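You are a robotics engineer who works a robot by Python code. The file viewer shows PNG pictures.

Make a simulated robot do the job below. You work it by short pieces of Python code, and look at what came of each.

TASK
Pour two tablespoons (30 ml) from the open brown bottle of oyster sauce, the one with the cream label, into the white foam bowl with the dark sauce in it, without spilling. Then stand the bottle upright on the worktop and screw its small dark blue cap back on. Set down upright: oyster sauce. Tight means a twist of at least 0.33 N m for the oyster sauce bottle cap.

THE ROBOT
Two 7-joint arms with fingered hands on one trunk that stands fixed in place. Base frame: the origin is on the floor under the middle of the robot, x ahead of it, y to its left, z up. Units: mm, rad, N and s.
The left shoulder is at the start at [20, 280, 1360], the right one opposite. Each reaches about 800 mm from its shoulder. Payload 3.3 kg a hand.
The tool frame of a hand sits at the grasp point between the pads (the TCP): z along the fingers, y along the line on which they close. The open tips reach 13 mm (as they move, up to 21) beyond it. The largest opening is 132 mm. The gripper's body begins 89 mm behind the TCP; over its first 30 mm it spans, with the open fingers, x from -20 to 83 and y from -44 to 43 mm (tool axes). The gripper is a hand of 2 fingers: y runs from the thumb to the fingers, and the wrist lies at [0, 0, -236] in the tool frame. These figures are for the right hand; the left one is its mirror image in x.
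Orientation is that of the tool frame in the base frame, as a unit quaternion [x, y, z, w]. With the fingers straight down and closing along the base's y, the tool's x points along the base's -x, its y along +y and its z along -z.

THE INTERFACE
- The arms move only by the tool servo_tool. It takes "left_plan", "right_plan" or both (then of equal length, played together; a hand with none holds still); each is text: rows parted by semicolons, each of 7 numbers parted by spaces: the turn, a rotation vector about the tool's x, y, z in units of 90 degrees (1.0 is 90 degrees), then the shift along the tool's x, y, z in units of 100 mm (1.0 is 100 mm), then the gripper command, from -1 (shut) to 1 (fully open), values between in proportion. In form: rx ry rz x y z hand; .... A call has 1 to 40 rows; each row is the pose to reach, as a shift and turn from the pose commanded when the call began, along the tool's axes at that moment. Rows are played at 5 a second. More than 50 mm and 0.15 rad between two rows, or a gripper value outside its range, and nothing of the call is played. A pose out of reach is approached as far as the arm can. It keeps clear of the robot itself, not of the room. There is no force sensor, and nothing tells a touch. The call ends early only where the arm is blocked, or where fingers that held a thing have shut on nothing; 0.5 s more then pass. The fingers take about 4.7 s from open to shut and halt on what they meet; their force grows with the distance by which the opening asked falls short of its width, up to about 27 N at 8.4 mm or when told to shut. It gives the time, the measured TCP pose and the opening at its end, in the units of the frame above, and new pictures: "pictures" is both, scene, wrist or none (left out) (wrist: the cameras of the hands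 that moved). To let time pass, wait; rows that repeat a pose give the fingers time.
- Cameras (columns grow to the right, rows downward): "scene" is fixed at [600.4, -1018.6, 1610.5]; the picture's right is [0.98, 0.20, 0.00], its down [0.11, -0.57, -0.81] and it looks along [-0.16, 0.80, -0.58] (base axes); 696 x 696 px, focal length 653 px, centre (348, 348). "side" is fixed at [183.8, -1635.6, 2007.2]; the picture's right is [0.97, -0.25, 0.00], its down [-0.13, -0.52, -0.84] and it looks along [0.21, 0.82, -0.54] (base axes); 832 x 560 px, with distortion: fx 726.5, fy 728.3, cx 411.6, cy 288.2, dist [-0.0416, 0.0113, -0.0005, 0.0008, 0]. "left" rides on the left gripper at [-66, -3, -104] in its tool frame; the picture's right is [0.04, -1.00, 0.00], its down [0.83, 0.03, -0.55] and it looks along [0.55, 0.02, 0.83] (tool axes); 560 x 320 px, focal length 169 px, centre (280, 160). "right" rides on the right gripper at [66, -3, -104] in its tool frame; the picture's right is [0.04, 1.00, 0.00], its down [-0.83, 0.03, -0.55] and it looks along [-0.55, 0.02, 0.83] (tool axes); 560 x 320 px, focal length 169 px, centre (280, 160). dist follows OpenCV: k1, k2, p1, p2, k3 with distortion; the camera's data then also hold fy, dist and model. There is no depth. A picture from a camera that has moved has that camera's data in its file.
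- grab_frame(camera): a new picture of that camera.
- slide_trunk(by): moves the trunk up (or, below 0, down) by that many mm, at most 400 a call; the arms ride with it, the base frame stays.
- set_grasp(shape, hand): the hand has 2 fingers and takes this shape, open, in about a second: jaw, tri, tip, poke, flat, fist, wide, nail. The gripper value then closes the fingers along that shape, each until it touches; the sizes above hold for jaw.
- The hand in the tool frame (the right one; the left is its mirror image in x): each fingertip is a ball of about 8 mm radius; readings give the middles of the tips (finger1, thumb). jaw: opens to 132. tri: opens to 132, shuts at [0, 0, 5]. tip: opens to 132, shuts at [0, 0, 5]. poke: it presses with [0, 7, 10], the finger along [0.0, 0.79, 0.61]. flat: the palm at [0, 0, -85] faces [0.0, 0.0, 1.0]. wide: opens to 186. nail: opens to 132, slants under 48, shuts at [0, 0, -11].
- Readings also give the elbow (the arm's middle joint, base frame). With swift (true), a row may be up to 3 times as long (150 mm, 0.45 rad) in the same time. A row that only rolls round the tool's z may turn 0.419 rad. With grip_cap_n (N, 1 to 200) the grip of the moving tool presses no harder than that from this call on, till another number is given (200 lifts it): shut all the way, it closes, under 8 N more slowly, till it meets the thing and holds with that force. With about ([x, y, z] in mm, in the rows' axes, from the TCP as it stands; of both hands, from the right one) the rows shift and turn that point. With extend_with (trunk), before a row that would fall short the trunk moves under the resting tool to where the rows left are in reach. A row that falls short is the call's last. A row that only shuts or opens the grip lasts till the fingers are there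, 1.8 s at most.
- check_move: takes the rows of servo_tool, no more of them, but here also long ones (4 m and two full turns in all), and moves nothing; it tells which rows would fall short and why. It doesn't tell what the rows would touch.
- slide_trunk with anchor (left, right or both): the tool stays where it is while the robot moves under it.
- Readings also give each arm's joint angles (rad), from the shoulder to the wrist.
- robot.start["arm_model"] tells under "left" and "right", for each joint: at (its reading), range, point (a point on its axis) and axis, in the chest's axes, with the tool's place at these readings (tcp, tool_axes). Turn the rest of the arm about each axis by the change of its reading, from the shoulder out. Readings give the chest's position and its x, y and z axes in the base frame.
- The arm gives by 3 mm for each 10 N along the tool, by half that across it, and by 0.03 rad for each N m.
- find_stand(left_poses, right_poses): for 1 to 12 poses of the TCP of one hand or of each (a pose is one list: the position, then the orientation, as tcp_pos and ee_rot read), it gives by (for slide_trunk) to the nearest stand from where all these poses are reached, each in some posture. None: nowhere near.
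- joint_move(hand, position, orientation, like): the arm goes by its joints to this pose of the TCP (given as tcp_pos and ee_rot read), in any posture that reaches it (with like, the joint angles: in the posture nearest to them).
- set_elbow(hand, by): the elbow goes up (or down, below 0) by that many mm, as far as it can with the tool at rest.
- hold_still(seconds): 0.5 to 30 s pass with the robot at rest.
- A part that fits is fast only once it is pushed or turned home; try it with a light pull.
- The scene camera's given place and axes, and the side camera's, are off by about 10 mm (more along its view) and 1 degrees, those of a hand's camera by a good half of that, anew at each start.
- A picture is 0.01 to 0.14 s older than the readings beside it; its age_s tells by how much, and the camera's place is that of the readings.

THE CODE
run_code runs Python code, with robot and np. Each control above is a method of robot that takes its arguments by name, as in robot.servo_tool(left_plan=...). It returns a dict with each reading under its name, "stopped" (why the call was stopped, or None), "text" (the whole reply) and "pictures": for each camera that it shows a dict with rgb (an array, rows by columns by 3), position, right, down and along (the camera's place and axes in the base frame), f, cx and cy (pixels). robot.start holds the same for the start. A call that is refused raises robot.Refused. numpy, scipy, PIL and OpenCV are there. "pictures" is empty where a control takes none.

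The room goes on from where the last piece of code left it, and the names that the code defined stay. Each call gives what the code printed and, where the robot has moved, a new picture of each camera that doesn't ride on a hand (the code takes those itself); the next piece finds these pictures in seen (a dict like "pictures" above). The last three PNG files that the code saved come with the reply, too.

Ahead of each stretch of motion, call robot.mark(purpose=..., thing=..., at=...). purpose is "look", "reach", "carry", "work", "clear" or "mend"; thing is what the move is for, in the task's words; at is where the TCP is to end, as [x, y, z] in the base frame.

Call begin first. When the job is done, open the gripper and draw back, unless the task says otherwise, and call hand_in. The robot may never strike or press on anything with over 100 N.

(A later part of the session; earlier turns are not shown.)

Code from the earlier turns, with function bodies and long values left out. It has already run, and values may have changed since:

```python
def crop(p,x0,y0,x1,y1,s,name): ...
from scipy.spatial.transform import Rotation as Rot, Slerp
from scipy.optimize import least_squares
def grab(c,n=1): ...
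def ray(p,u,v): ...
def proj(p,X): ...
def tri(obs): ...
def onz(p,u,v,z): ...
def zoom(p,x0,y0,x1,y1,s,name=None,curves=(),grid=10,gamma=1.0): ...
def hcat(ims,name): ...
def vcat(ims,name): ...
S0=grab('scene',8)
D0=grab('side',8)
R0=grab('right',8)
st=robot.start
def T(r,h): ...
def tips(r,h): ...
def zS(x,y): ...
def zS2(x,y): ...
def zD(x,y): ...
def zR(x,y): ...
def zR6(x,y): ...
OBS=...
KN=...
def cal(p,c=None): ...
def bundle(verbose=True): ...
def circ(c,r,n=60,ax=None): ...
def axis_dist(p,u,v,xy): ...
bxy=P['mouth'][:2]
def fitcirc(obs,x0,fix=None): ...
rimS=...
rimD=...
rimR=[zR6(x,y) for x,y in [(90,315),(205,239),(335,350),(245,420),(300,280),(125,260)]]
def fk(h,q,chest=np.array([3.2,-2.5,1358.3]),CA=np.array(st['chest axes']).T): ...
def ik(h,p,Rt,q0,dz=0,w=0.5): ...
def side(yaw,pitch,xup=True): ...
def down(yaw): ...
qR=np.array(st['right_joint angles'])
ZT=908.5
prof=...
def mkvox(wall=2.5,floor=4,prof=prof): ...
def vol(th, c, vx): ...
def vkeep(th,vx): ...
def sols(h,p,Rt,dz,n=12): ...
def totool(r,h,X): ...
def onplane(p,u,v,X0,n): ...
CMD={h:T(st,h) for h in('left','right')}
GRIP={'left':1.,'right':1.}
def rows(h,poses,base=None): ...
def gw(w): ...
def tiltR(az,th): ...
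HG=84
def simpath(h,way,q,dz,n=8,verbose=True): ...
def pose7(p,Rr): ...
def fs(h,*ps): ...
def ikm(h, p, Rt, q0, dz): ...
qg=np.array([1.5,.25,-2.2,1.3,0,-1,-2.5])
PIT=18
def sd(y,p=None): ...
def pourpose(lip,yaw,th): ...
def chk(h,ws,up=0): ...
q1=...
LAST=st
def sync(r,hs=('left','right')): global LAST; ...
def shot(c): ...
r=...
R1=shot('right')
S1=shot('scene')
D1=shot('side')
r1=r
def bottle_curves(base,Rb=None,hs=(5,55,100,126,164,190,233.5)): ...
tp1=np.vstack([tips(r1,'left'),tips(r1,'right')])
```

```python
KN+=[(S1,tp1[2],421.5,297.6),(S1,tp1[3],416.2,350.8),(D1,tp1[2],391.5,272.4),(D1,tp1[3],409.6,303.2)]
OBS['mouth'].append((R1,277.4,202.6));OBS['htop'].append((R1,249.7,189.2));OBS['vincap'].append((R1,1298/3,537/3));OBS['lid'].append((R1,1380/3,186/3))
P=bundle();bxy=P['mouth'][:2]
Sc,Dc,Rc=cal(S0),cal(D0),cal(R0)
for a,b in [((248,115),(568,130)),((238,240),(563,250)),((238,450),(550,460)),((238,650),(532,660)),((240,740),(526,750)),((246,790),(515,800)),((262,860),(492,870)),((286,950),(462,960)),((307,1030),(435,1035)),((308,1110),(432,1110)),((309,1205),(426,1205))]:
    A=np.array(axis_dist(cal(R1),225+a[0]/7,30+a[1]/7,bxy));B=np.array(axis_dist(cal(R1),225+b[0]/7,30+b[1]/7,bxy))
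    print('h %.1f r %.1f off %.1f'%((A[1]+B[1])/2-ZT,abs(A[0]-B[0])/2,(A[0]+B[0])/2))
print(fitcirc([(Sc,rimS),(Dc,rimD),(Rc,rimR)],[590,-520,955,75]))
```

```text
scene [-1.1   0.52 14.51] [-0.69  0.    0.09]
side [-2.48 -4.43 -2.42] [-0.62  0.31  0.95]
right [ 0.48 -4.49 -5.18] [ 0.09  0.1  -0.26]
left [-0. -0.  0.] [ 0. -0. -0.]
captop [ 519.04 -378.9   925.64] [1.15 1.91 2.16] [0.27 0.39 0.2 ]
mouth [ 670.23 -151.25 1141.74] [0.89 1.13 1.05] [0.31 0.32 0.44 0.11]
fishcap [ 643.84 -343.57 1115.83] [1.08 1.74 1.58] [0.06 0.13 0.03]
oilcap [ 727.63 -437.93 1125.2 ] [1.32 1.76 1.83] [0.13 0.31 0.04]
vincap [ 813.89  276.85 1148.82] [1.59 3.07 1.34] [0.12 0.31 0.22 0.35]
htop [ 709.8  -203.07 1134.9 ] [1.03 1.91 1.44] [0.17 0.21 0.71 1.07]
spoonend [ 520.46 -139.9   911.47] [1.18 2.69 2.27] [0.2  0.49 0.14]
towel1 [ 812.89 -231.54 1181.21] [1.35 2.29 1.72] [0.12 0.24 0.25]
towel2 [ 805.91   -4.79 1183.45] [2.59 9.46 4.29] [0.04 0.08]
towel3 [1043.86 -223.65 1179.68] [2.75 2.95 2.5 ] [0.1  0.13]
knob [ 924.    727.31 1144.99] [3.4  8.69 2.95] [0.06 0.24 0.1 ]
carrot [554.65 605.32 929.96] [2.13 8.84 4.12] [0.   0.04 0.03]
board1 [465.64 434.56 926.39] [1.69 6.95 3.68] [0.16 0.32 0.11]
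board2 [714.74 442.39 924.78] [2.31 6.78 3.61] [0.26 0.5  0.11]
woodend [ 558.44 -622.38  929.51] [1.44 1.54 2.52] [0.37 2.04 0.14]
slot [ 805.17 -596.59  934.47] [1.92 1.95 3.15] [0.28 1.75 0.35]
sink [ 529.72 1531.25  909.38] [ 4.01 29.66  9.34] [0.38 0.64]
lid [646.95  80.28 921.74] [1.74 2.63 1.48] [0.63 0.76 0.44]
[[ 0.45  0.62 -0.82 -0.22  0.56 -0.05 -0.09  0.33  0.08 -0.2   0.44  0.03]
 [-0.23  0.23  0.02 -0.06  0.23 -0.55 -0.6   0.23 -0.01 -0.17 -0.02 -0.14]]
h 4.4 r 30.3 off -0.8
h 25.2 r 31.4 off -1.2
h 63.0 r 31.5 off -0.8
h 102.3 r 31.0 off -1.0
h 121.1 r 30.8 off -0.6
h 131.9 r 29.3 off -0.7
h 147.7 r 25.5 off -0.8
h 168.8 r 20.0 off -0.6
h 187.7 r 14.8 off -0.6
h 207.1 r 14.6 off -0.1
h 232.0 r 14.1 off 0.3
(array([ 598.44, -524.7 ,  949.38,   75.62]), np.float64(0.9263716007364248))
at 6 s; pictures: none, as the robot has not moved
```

```python
from scipy.interpolate import CubicSpline, PchipInterpolator
from scipy.spatial.transform import RotationSpline
bxy=np.array([670.2,-150.8]);HG=88;DEP=5
prof=np.array([(0,28),(5,30.8),(20,31),(121,30.8),(132,29.2),(147.7,25.3),(168.8,19.7),(188,14.2),(233.5,14.1)])
CMD['right']=(np.array([535,-160,1035.]),sd(3))
def path(h,ws,n=None,vmax=35,wmax=.11,start=None,ease=True):
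    p0,R0_=start or CMD[h];ps=np.array([p0]+[np.array(w[0],float) for w in ws]);Rs=Rot.concatenate([R0_]+[w[1] for w in ws])
    d=np.maximum(np.linalg.norm(np.diff(ps,axis=0),axis=1)/vmax,(Rs[:-1].inv()*Rs[1:]).magnitude()/wmax)+1e-6
    s=np.r_[0,np.cumsum(d)];n=n or max(2,int(np.ceil(s[-1]))+3)
    v=np.minimum(1,np.minimum(np.arange(n)+1,n-np.arange(n))/4.) if ease else np.ones(n)
    u=np.clip(np.cumsum(v)/v.sum()*s[-1],0,s[-1])
    fp=PchipInterpolator(s,ps);fr=RotationSpline(s,Rs) if len(ws)>1 else Slerp(s,Rs)
    return [(fp(x),fr(x)) for x in u]
def play(plans,grips={},quiet=False,**kw):
    args={}
    for h,ps in plans.items():
        g=grips.get(h,GRIP[h]);gs=list(g) if np.ndim(g) else [g]*len(ps)
        args[h+'_plan']=rows(h,[(p,Rr,x) for (p,Rr),x in zip(ps,gs)])
    r=robot.servo_tool(**args,**kw)
    global LAST;LAST=r
    for h,ps in plans.items():
        g=grips.get(h,GRIP[h]);GRIP[h]=g[-1] if np.ndim(g) else g
        CMD[h]=(np.array(ps[-1][0],float),ps[-1][1]);p,Rr=T(r,h)
        if not quiet: print('t',r['t'],h,p,'err',p-CMD[h][0],'deg',np.degrees((Rr*CMD[h][1].inv()).as_rotvec()),'w',r[h+'_width'],r[h+'_fingertips'],np.array(r[h+'_joint angles']))
    if r['stopped']:
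        print('STOPPED',r['text']);sync(r,list(plans))
    for c,p in r['pictures'].items(): p['cam']=c
    return r
Rg=sd(-7);pg=np.array([*bxy,ZT+HG])+Rg.apply([0,0,DEP])
ps=path('right',[(pg+[-55,6,10],sd(-6)),(pg,Rg)],n=13)
c=chk('right',ps)
if 'every row' in c['text']:
    robot.mark(purpose='reach',thing='oyster sauce bottle',at=list(map(float,pg)))
    r2=play({'right':ps},{'right':gw(84)})
    R2=shot('right');S2=shot('scene');D2=shot('side')
    zoom(cal(R2),0,0,560,320,3,'a.png',bottle_curves([*bxy,ZT]),grid=20)
    hcat([zoom(S2,400,250,560,410,5),zoom(D2,380,225,490,335,7)],'b.png')
```

```text
every row is in reach
right fingertips at the last pose, as now bent (base frame): [[689.0, -78.0, 993.0], [671.0, -225.0, 993.0]]
t 9.6 right [ 675.2 -151.7  994.4] err [ 0.28 -0.32 -0.55] deg [-0.01  0.1   0.19] w 83.4 [[0.4, 50.0, 3.6], [-0.1, -50.8, 4.0]] [ 1.4   0.3  -1.66  1.36 -0.24 -1.15  0.34]
at 10 s; pictures: scene, side, a.png, b.png
```

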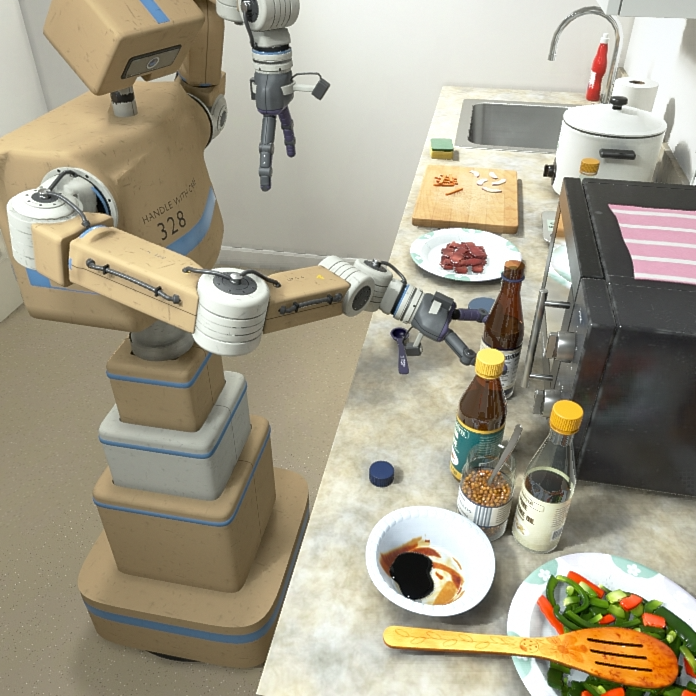

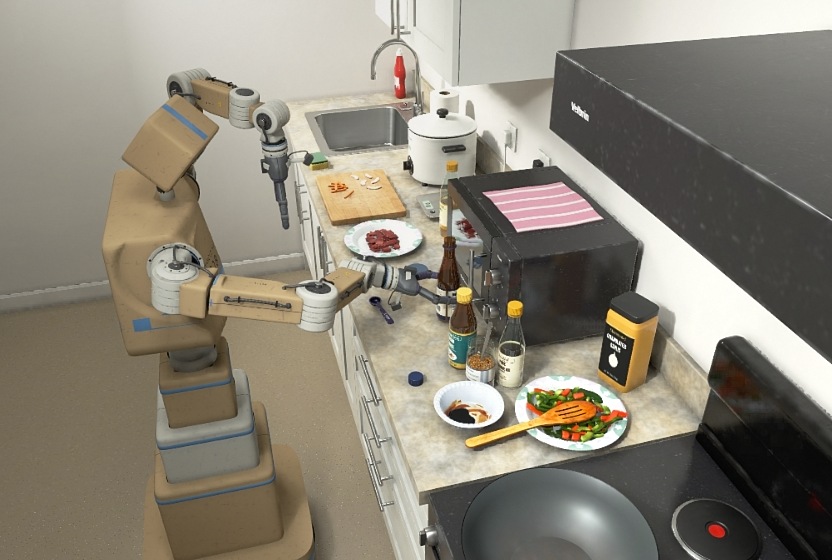

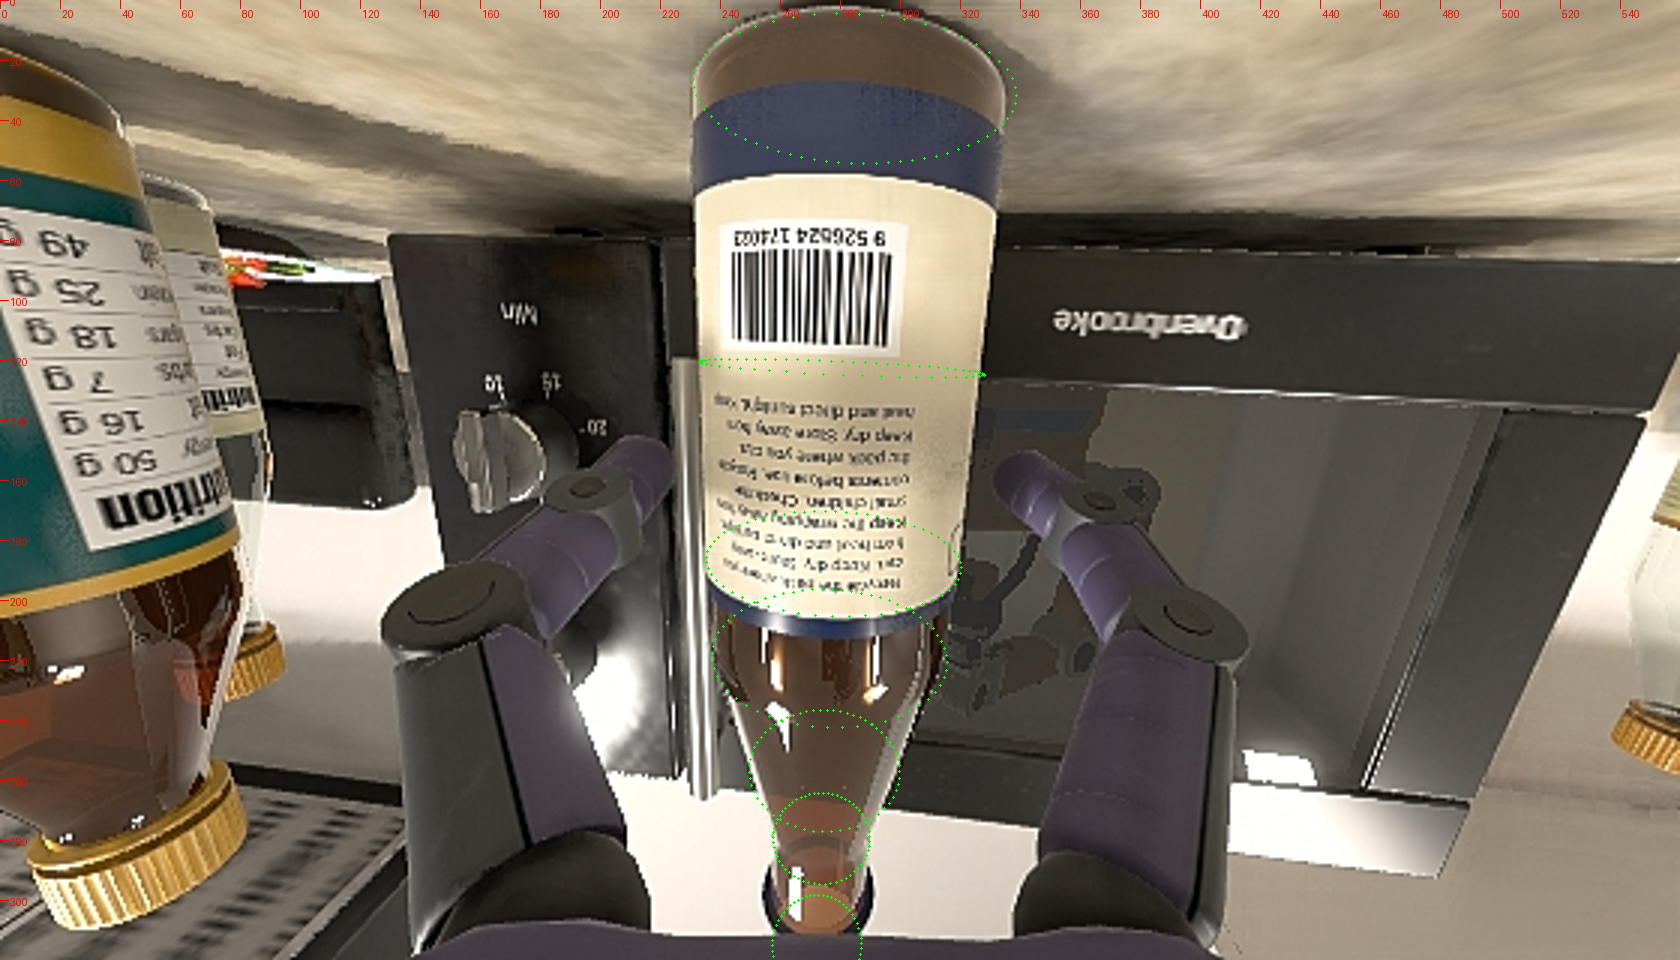

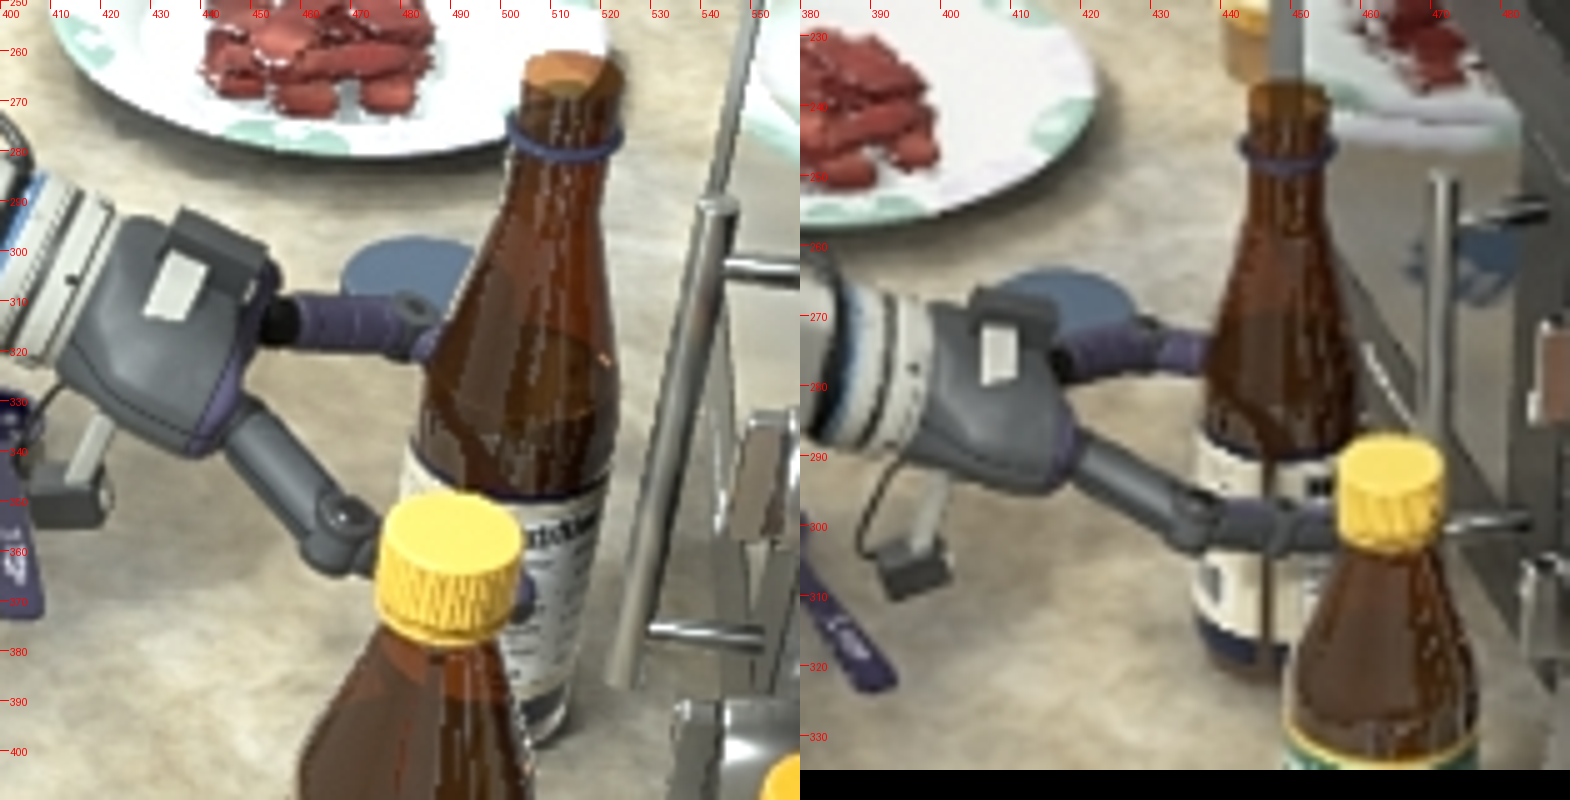

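```python
r3=play({'right':[CMD['right']]},{'right':-1.})
R3=shot('right');S3=shot('scene');D3=shot('side')
zoom(cal(R3),0,0,560,320,3,'a.png',bottle_curves([*bxy,ZT]),grid=20)
hcat([zoom(S3,400,250,560,410,5),zoom(D3,380,225,490,335,7)],'b.png')
zoom(R3,225,190,330,315,9,'c.png',gamma=.55)
```

```text
t 11.4 right [ 675.7 -152.2  994.4] err [ 0.78 -0.82 -0.55] deg [0.06 0.09 0.1 ] w 51.8 [[-0.3, 32.6, 5.2], [-0.4, -33.9, 4.5]] [ 1.4   0.3  -1.66  1.36 -0.24 -1.15  0.34]
at 11 s; pictures: scene, side, a.png, b.png, c.png
```

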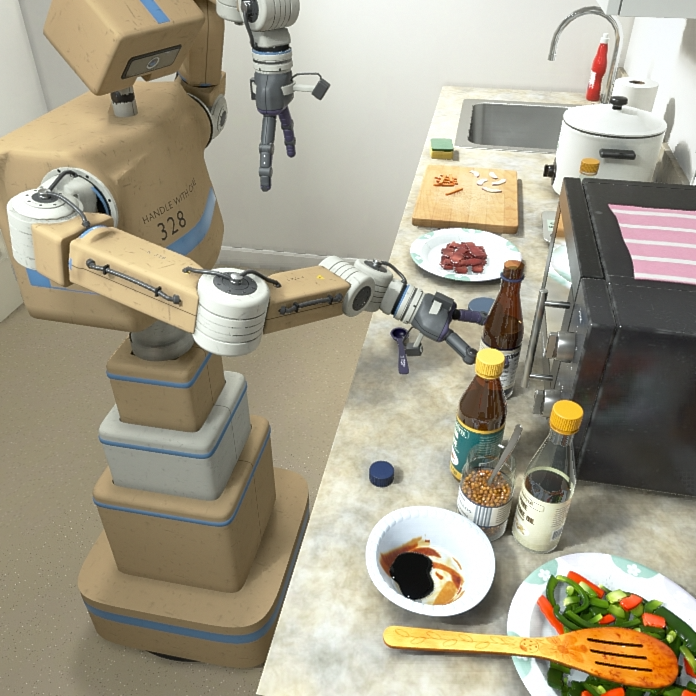

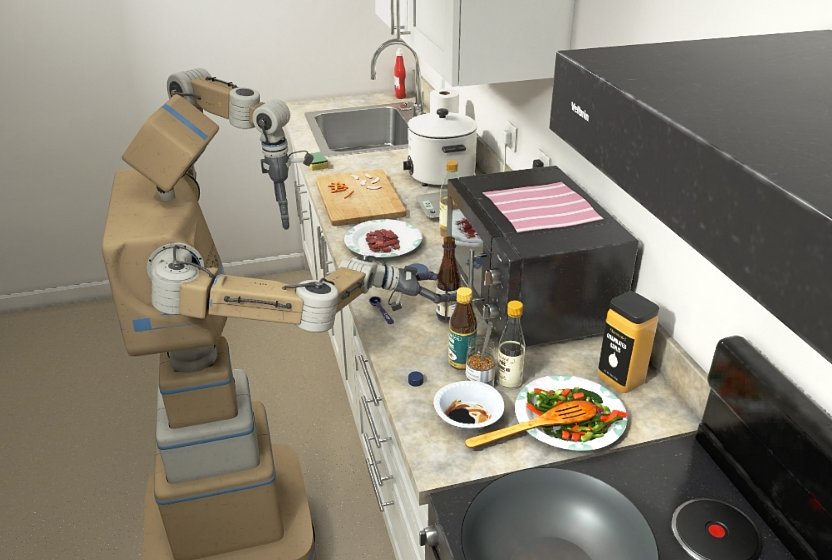

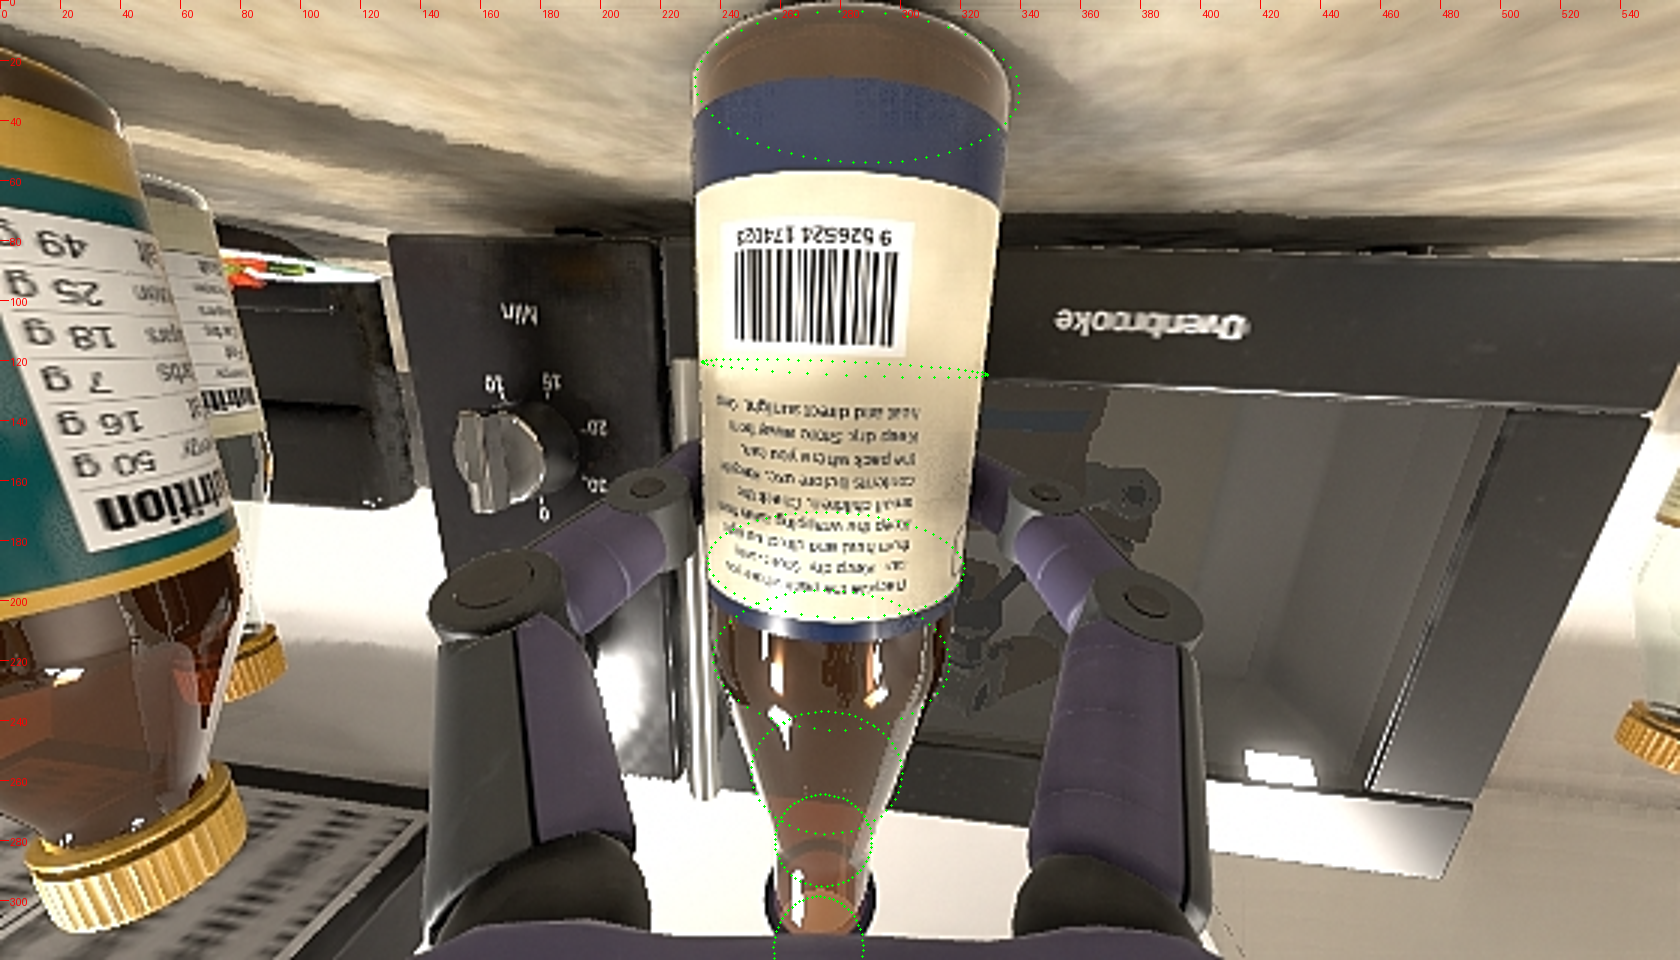

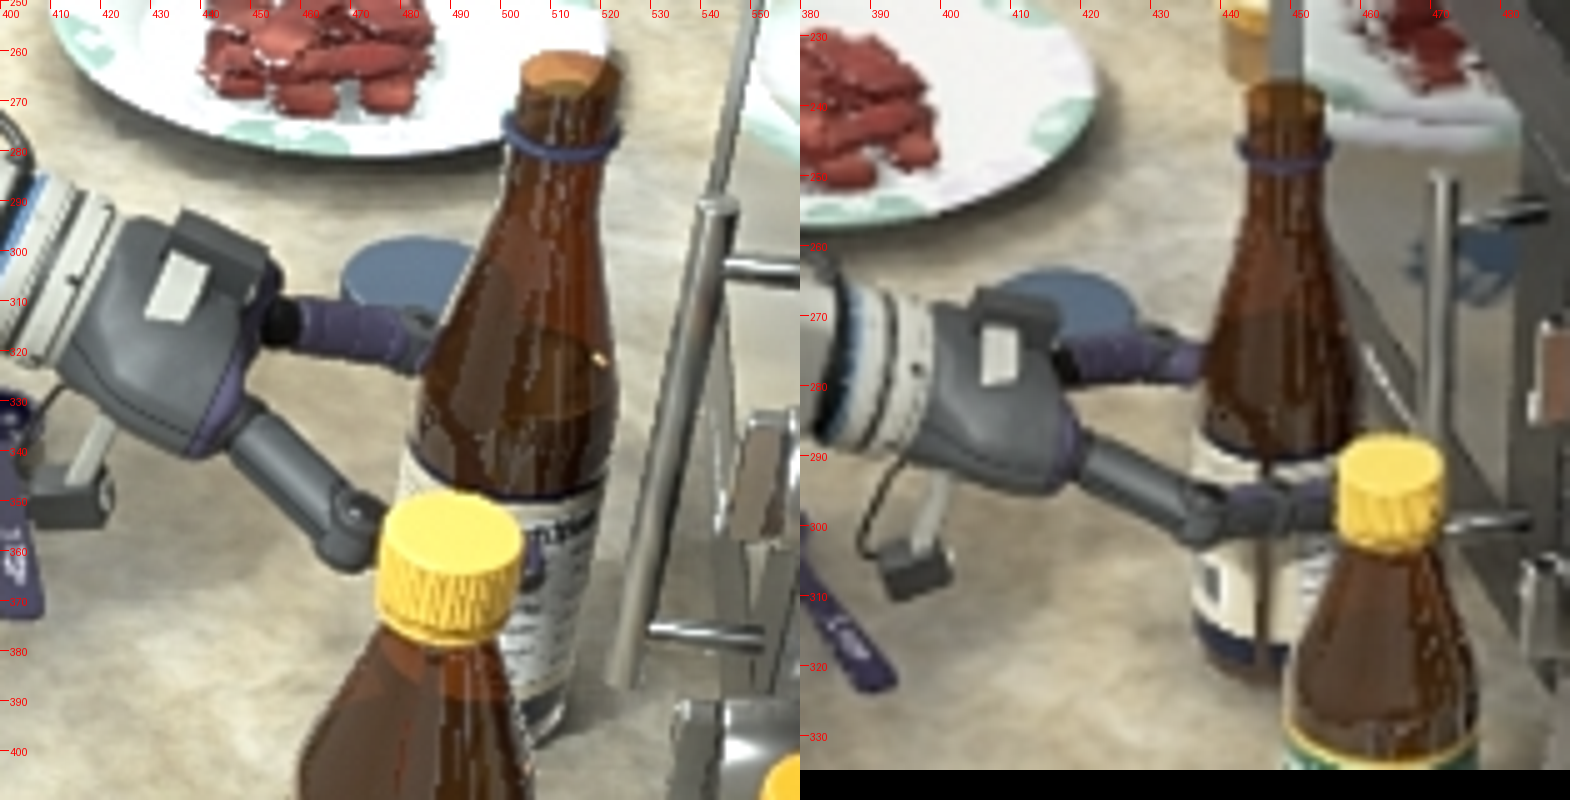

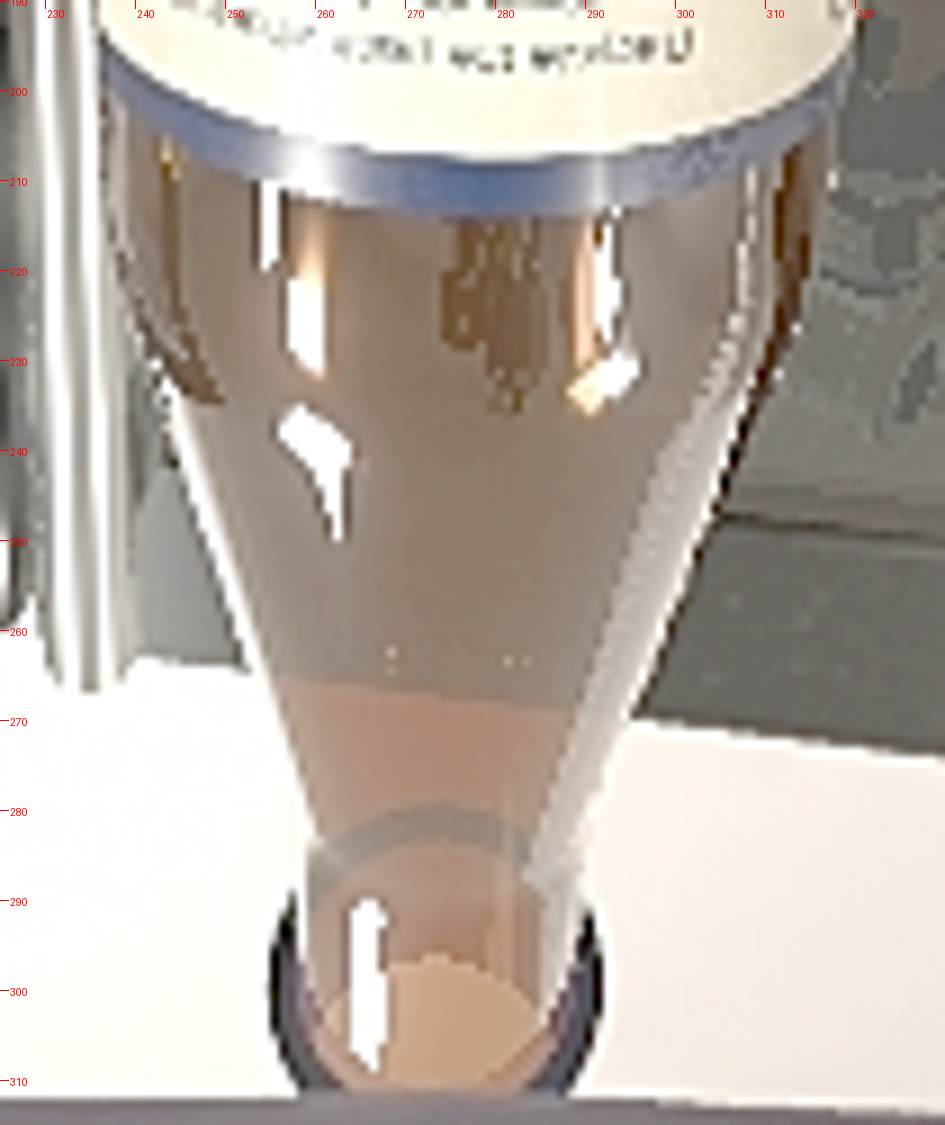

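```python
DEP=8
def upr(xy,lift,yaw):
    Rt=sd(yaw);return np.array([*xy,ZT+HG+1+lift])+Rt.apply([0,0,DEP]),Rt
M=upr([528,-378],55,25)
p0=CMD['right'][0]
ps=path('right',[(p0+[-6,1,22],sd(-7)),upr([590,-170],50,3),upr([535,-265],55,15),M],n=20)
c=chk('right',ps)
if 'every row' in c['text']:
    robot.mark(purpose='carry',thing='oyster sauce bottle',at=list(map(float,M[0])))
    r4=play({'right':ps})
    R4=shot('right');S4=shot('scene');D4=shot('side')
    cs=bottle_curves([528,-378,ZT+55])
    zoom(cal(R4),0,0,560,320,3,'a.png',cs,grid=20)
    hcat([zoom(cal(S4),340,290,440,470,6),zoom(cal(D4),385,265,455,385,9)],'b.png')
    zoom(R4,225,190,330,315,9,'c.png',gamma=.7)
```

```text
every row is in reach
right fingertips at the last pose, as now bent (base frame): [[525.0, -343.0, 1048.0], [553.0, -404.0, 1049.0]]
t 15.9 right [ 534.6 -375.3 1049.5] err [-0.3  -0.52 -0.53] deg [ 0.8  -0.08 -0.32] w 6.4 [[0.1, 1.4, 0.0], [-0.2, -9.3, 2.1]] [ 1.36  1.46 -1.56  1.94 -0.1  -0.07 -0.08]
at 17 s; pictures: scene, side, a.png, b.png, c.png
```

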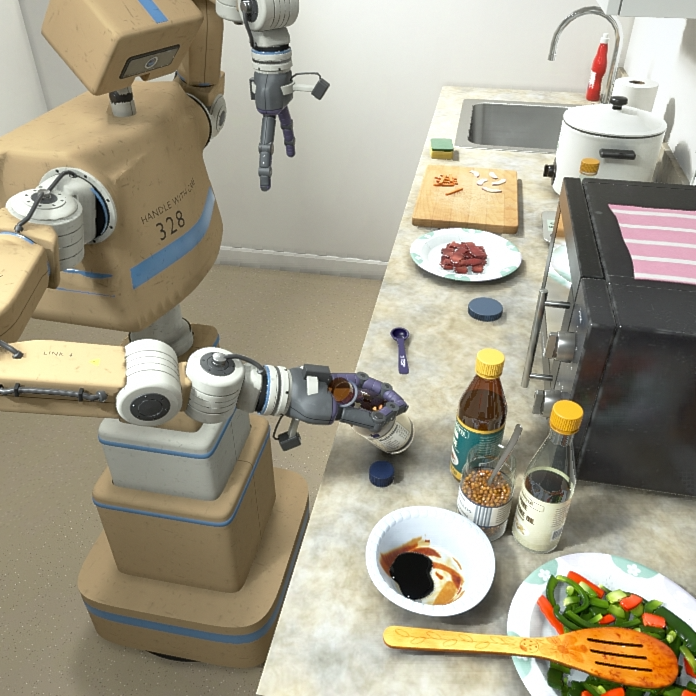

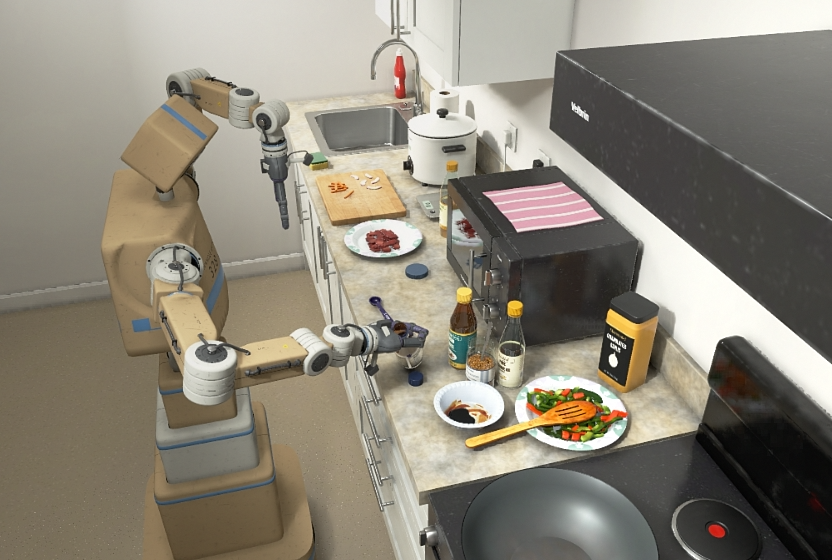

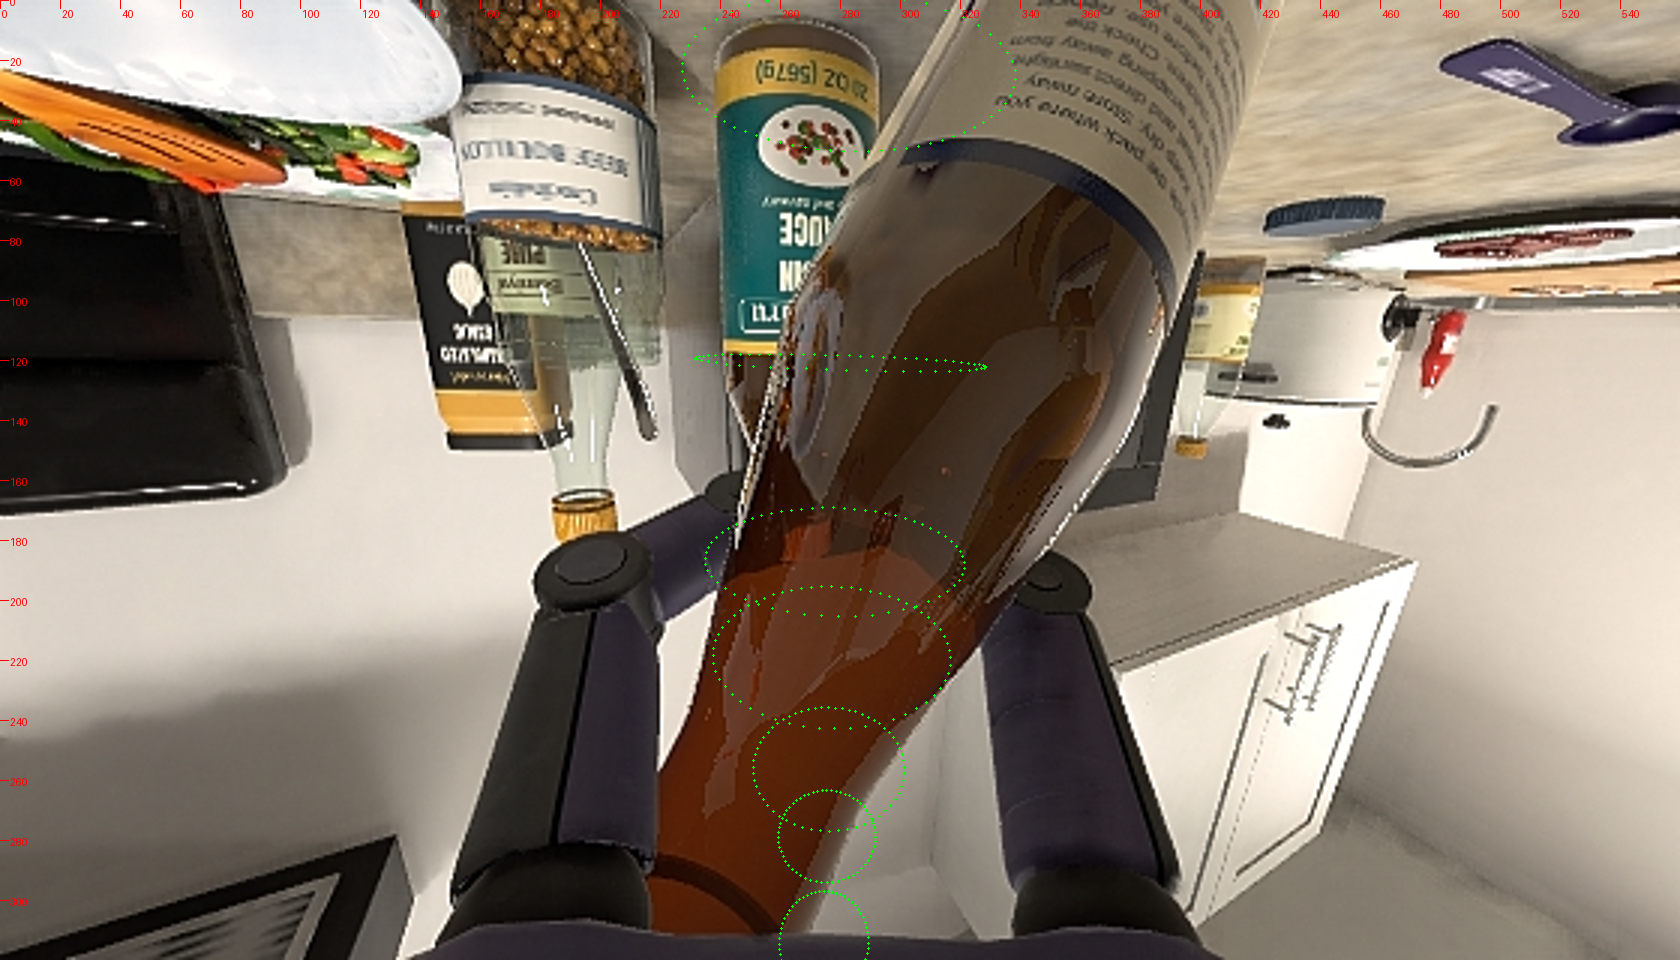

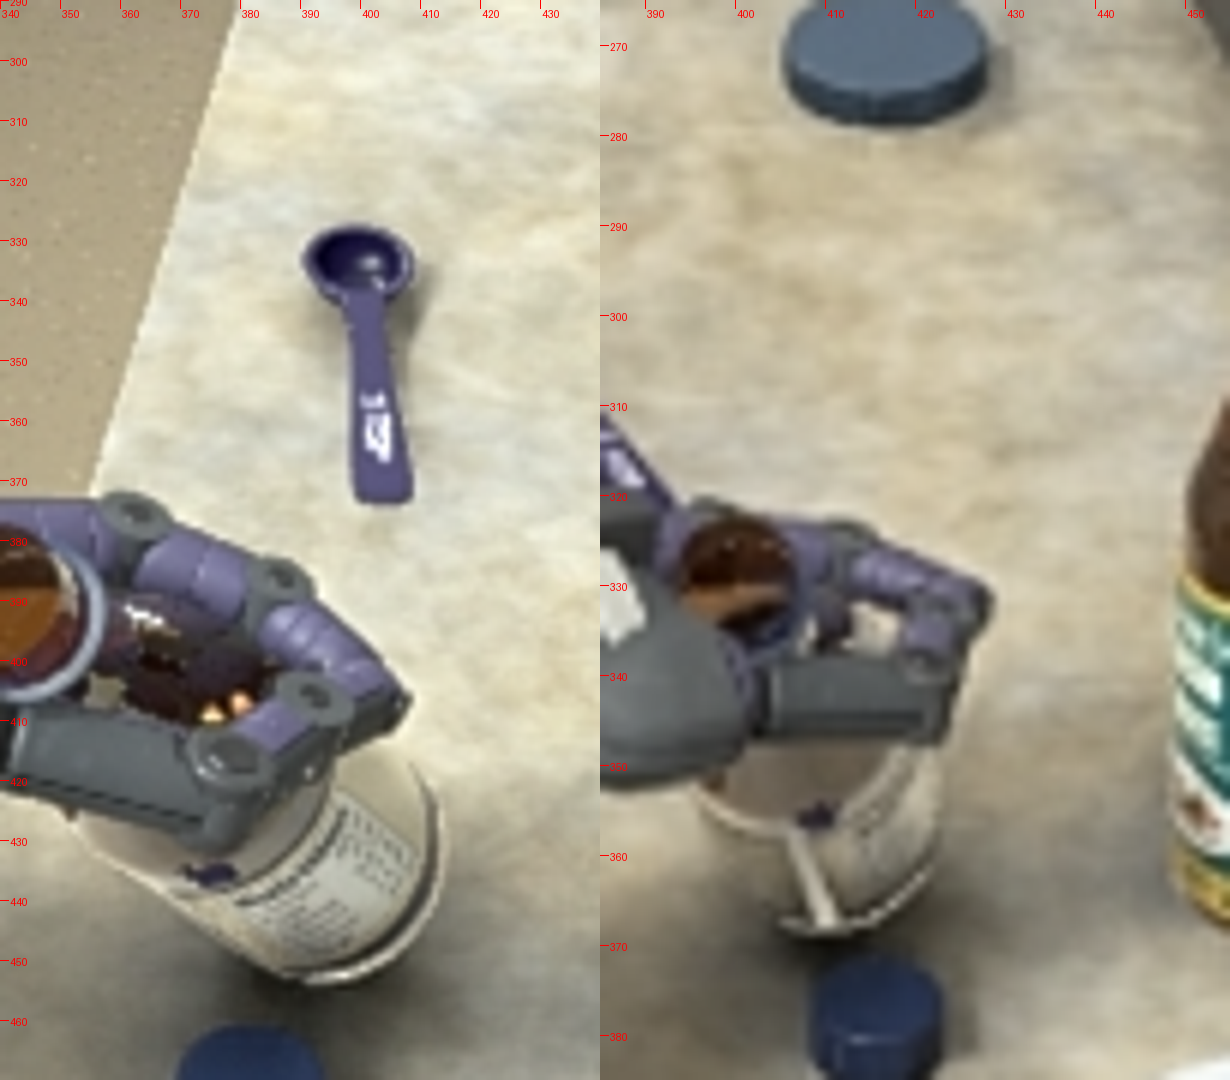

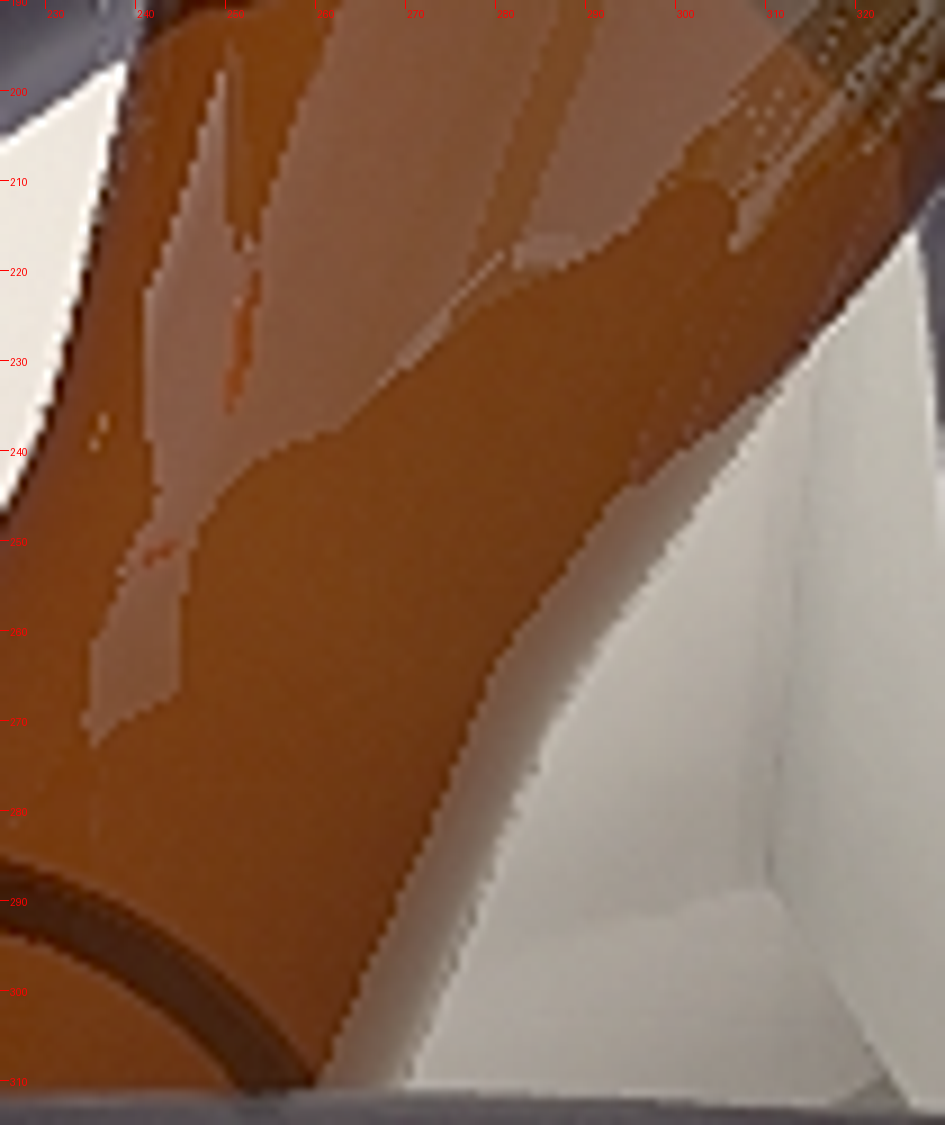

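```python
S4=shot('scene');D4=shot('side');R4b=shot('right');L4=shot('left')
print(np.abs(R4b['rgb'].astype(int)-R4['rgb']).mean())
def rad(h): return np.interp(h,prof[:,0],prof[:,1])
HS=np.arange(0,233.6,.5)
def sildist(p,u,v,base,ax,dr=0):
    # signed least radial distance of a pixel ray to the bottle's surface
    o,d=ray(p,u,v);o=o-base;dz=d@ax;oz=o@ax
    if abs(dz)<.25:
        dp=d-dz*ax;op=o-oz*ax;t=-(op@dp)/(dp@dp)+np.linspace(-30,30,121);h=oz+t*dz
    else: t=(HS-oz)/dz;h=HS
    X=o+t[:,None]*d;rr=np.linalg.norm(X-np.outer(h,ax),axis=1)
    return np.min(np.where(t>0,rr-rad(h)*(1+dr),1e3))
def ringdist(p,u,v,base,ax,h,r):
    Rb=Rot.align_vectors([ax],[[0,0,1]])[0];uv=proj(p,circ(base+ax*h,r,720,Rb))
    return np.min(np.linalg.norm(uv-[u,v],axis=1))
def fitb(sil,pts,x0,rings=(),drfix=None):
    def res(x):
        ax=np.array([x[3],x[4],x[5]]);ax/=np.linalg.norm(ax);b=x[:3]
        r=[sildist(cal(p),u,v,b,ax,x[6])*(2 if p['cam'] in('left','right') else .7) for p,u,v in sil]
        for p,u,v,h in pts: r+=list(proj(cal(p),b+ax*h)[0]-[u,v])
        for p,u,v,h,rr in rings: r.append(.7*ringdist(cal(p),u,v,b,ax,h,rr*(1+x[6])))
        return np.r_[r,100*(np.linalg.norm(x[3:6])-1),x[6]*(5 if drfix is None else 1e3)]
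    s=least_squares(res,np.r_[x0,0],x_scale=[1,1,1,.01,.01,.01,.01],diff_step=1e-6);return s.x,s.fun
m,e=tri([(cal(S4),342.5,391),(cal(D4),400,328.5)]);print(m,e)
sil=[(R4,x/3,y/3) for x,y in [(950,0),(868,155),(790,300),(760,410),(725,560),(690,720),(1290,0),(1232,170),(1195,290),(1130,440),(1020,580),(900,760),(845,860),(815,930)]]
sil+=[(S4,340+x/6,290+y/6) for x,y in [(330,985),(448,850),(410,950),(170,915)]]+[(D4,385+(x-600)/9,265+y/9) for x,y in [(825,938),(942,830),(915,900),(700,800)]]
x4,f=fitb(sil,[(S4,342.5,391,233.5),(D4,400,328.5,233.5)],[520,-310,922,-.2,-.5,.85]);print(x4,x4[6],f)
ax4=x4[3:6]/np.linalg.norm(x4[3:6]);Rb4=Rot.align_vectors([ax4],[[0,0,1]])[0];print('tilt',np.degrees(np.arccos(ax4[2])))
cs=bottle_curves(x4[:3],Rb4,(0,5,55,106,126,164,190,215,233.5));print('low',cs[0][np.argmin(cs[0][:,2])])
for h in (0,100,150,170,190,210,233):print(h,x4[:3]+ax4*h,totool(r4,'right',x4[:3]+ax4*h))
hcat([zoom(cal(S4),310,350,430,490,6,None,cs),zoom(cal(D4),380,305,445,390,9,None,cs)],'a.png')
zoom(cal(R4),0,0,560,320,3,'b.png',cs,grid=20)
hcat([zoom(S0,330,280,580,520,3,grid=0),zoom(S4,330,280,580,520,3,grid=0)],'c.png')
```

```text
6.177821800595238
[ 473.94 -424.63 1101.83] [1.59 1.59]
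[ 527.67 -301.35  920.85   -0.23   -0.56    0.8     0.01] 0.013347274911123924 [ 0.7  -0.69  0.44  0.45  0.83 -0.74 -0.37  0.12  1.45  0.07 -2.73  1.59  0.57  0.27 -1.09 -0.08 -0.45  0.37 -0.34 -0.6  -0.1  -1.49 -1.56 -1.04  0.87  0.56
 -0.    0.07]
tilt 37.12733321559398
low [ 518.46 -321.69  903.96]
0 [ 527.67 -301.35  920.85] [116.    68.53  62.56]
100 [ 504.54 -357.1  1000.58] [52.92 28.5  -3.9 ]
150 [ 492.98 -384.98 1040.45] [ 21.37   8.48 -37.14]
170 [ 488.35 -396.13 1056.39] [  8.76   0.47 -50.43]
190 [ 483.73 -407.28 1072.34] [ -3.86  -7.53 -63.72]
210 [ 479.1  -418.43 1088.29] [-16.47 -15.54 -77.02]
233 [ 473.78 -431.25 1106.62] [-30.98 -24.75 -92.3 ]
at 21 s; pictures: a.png, b.png, c.png
```

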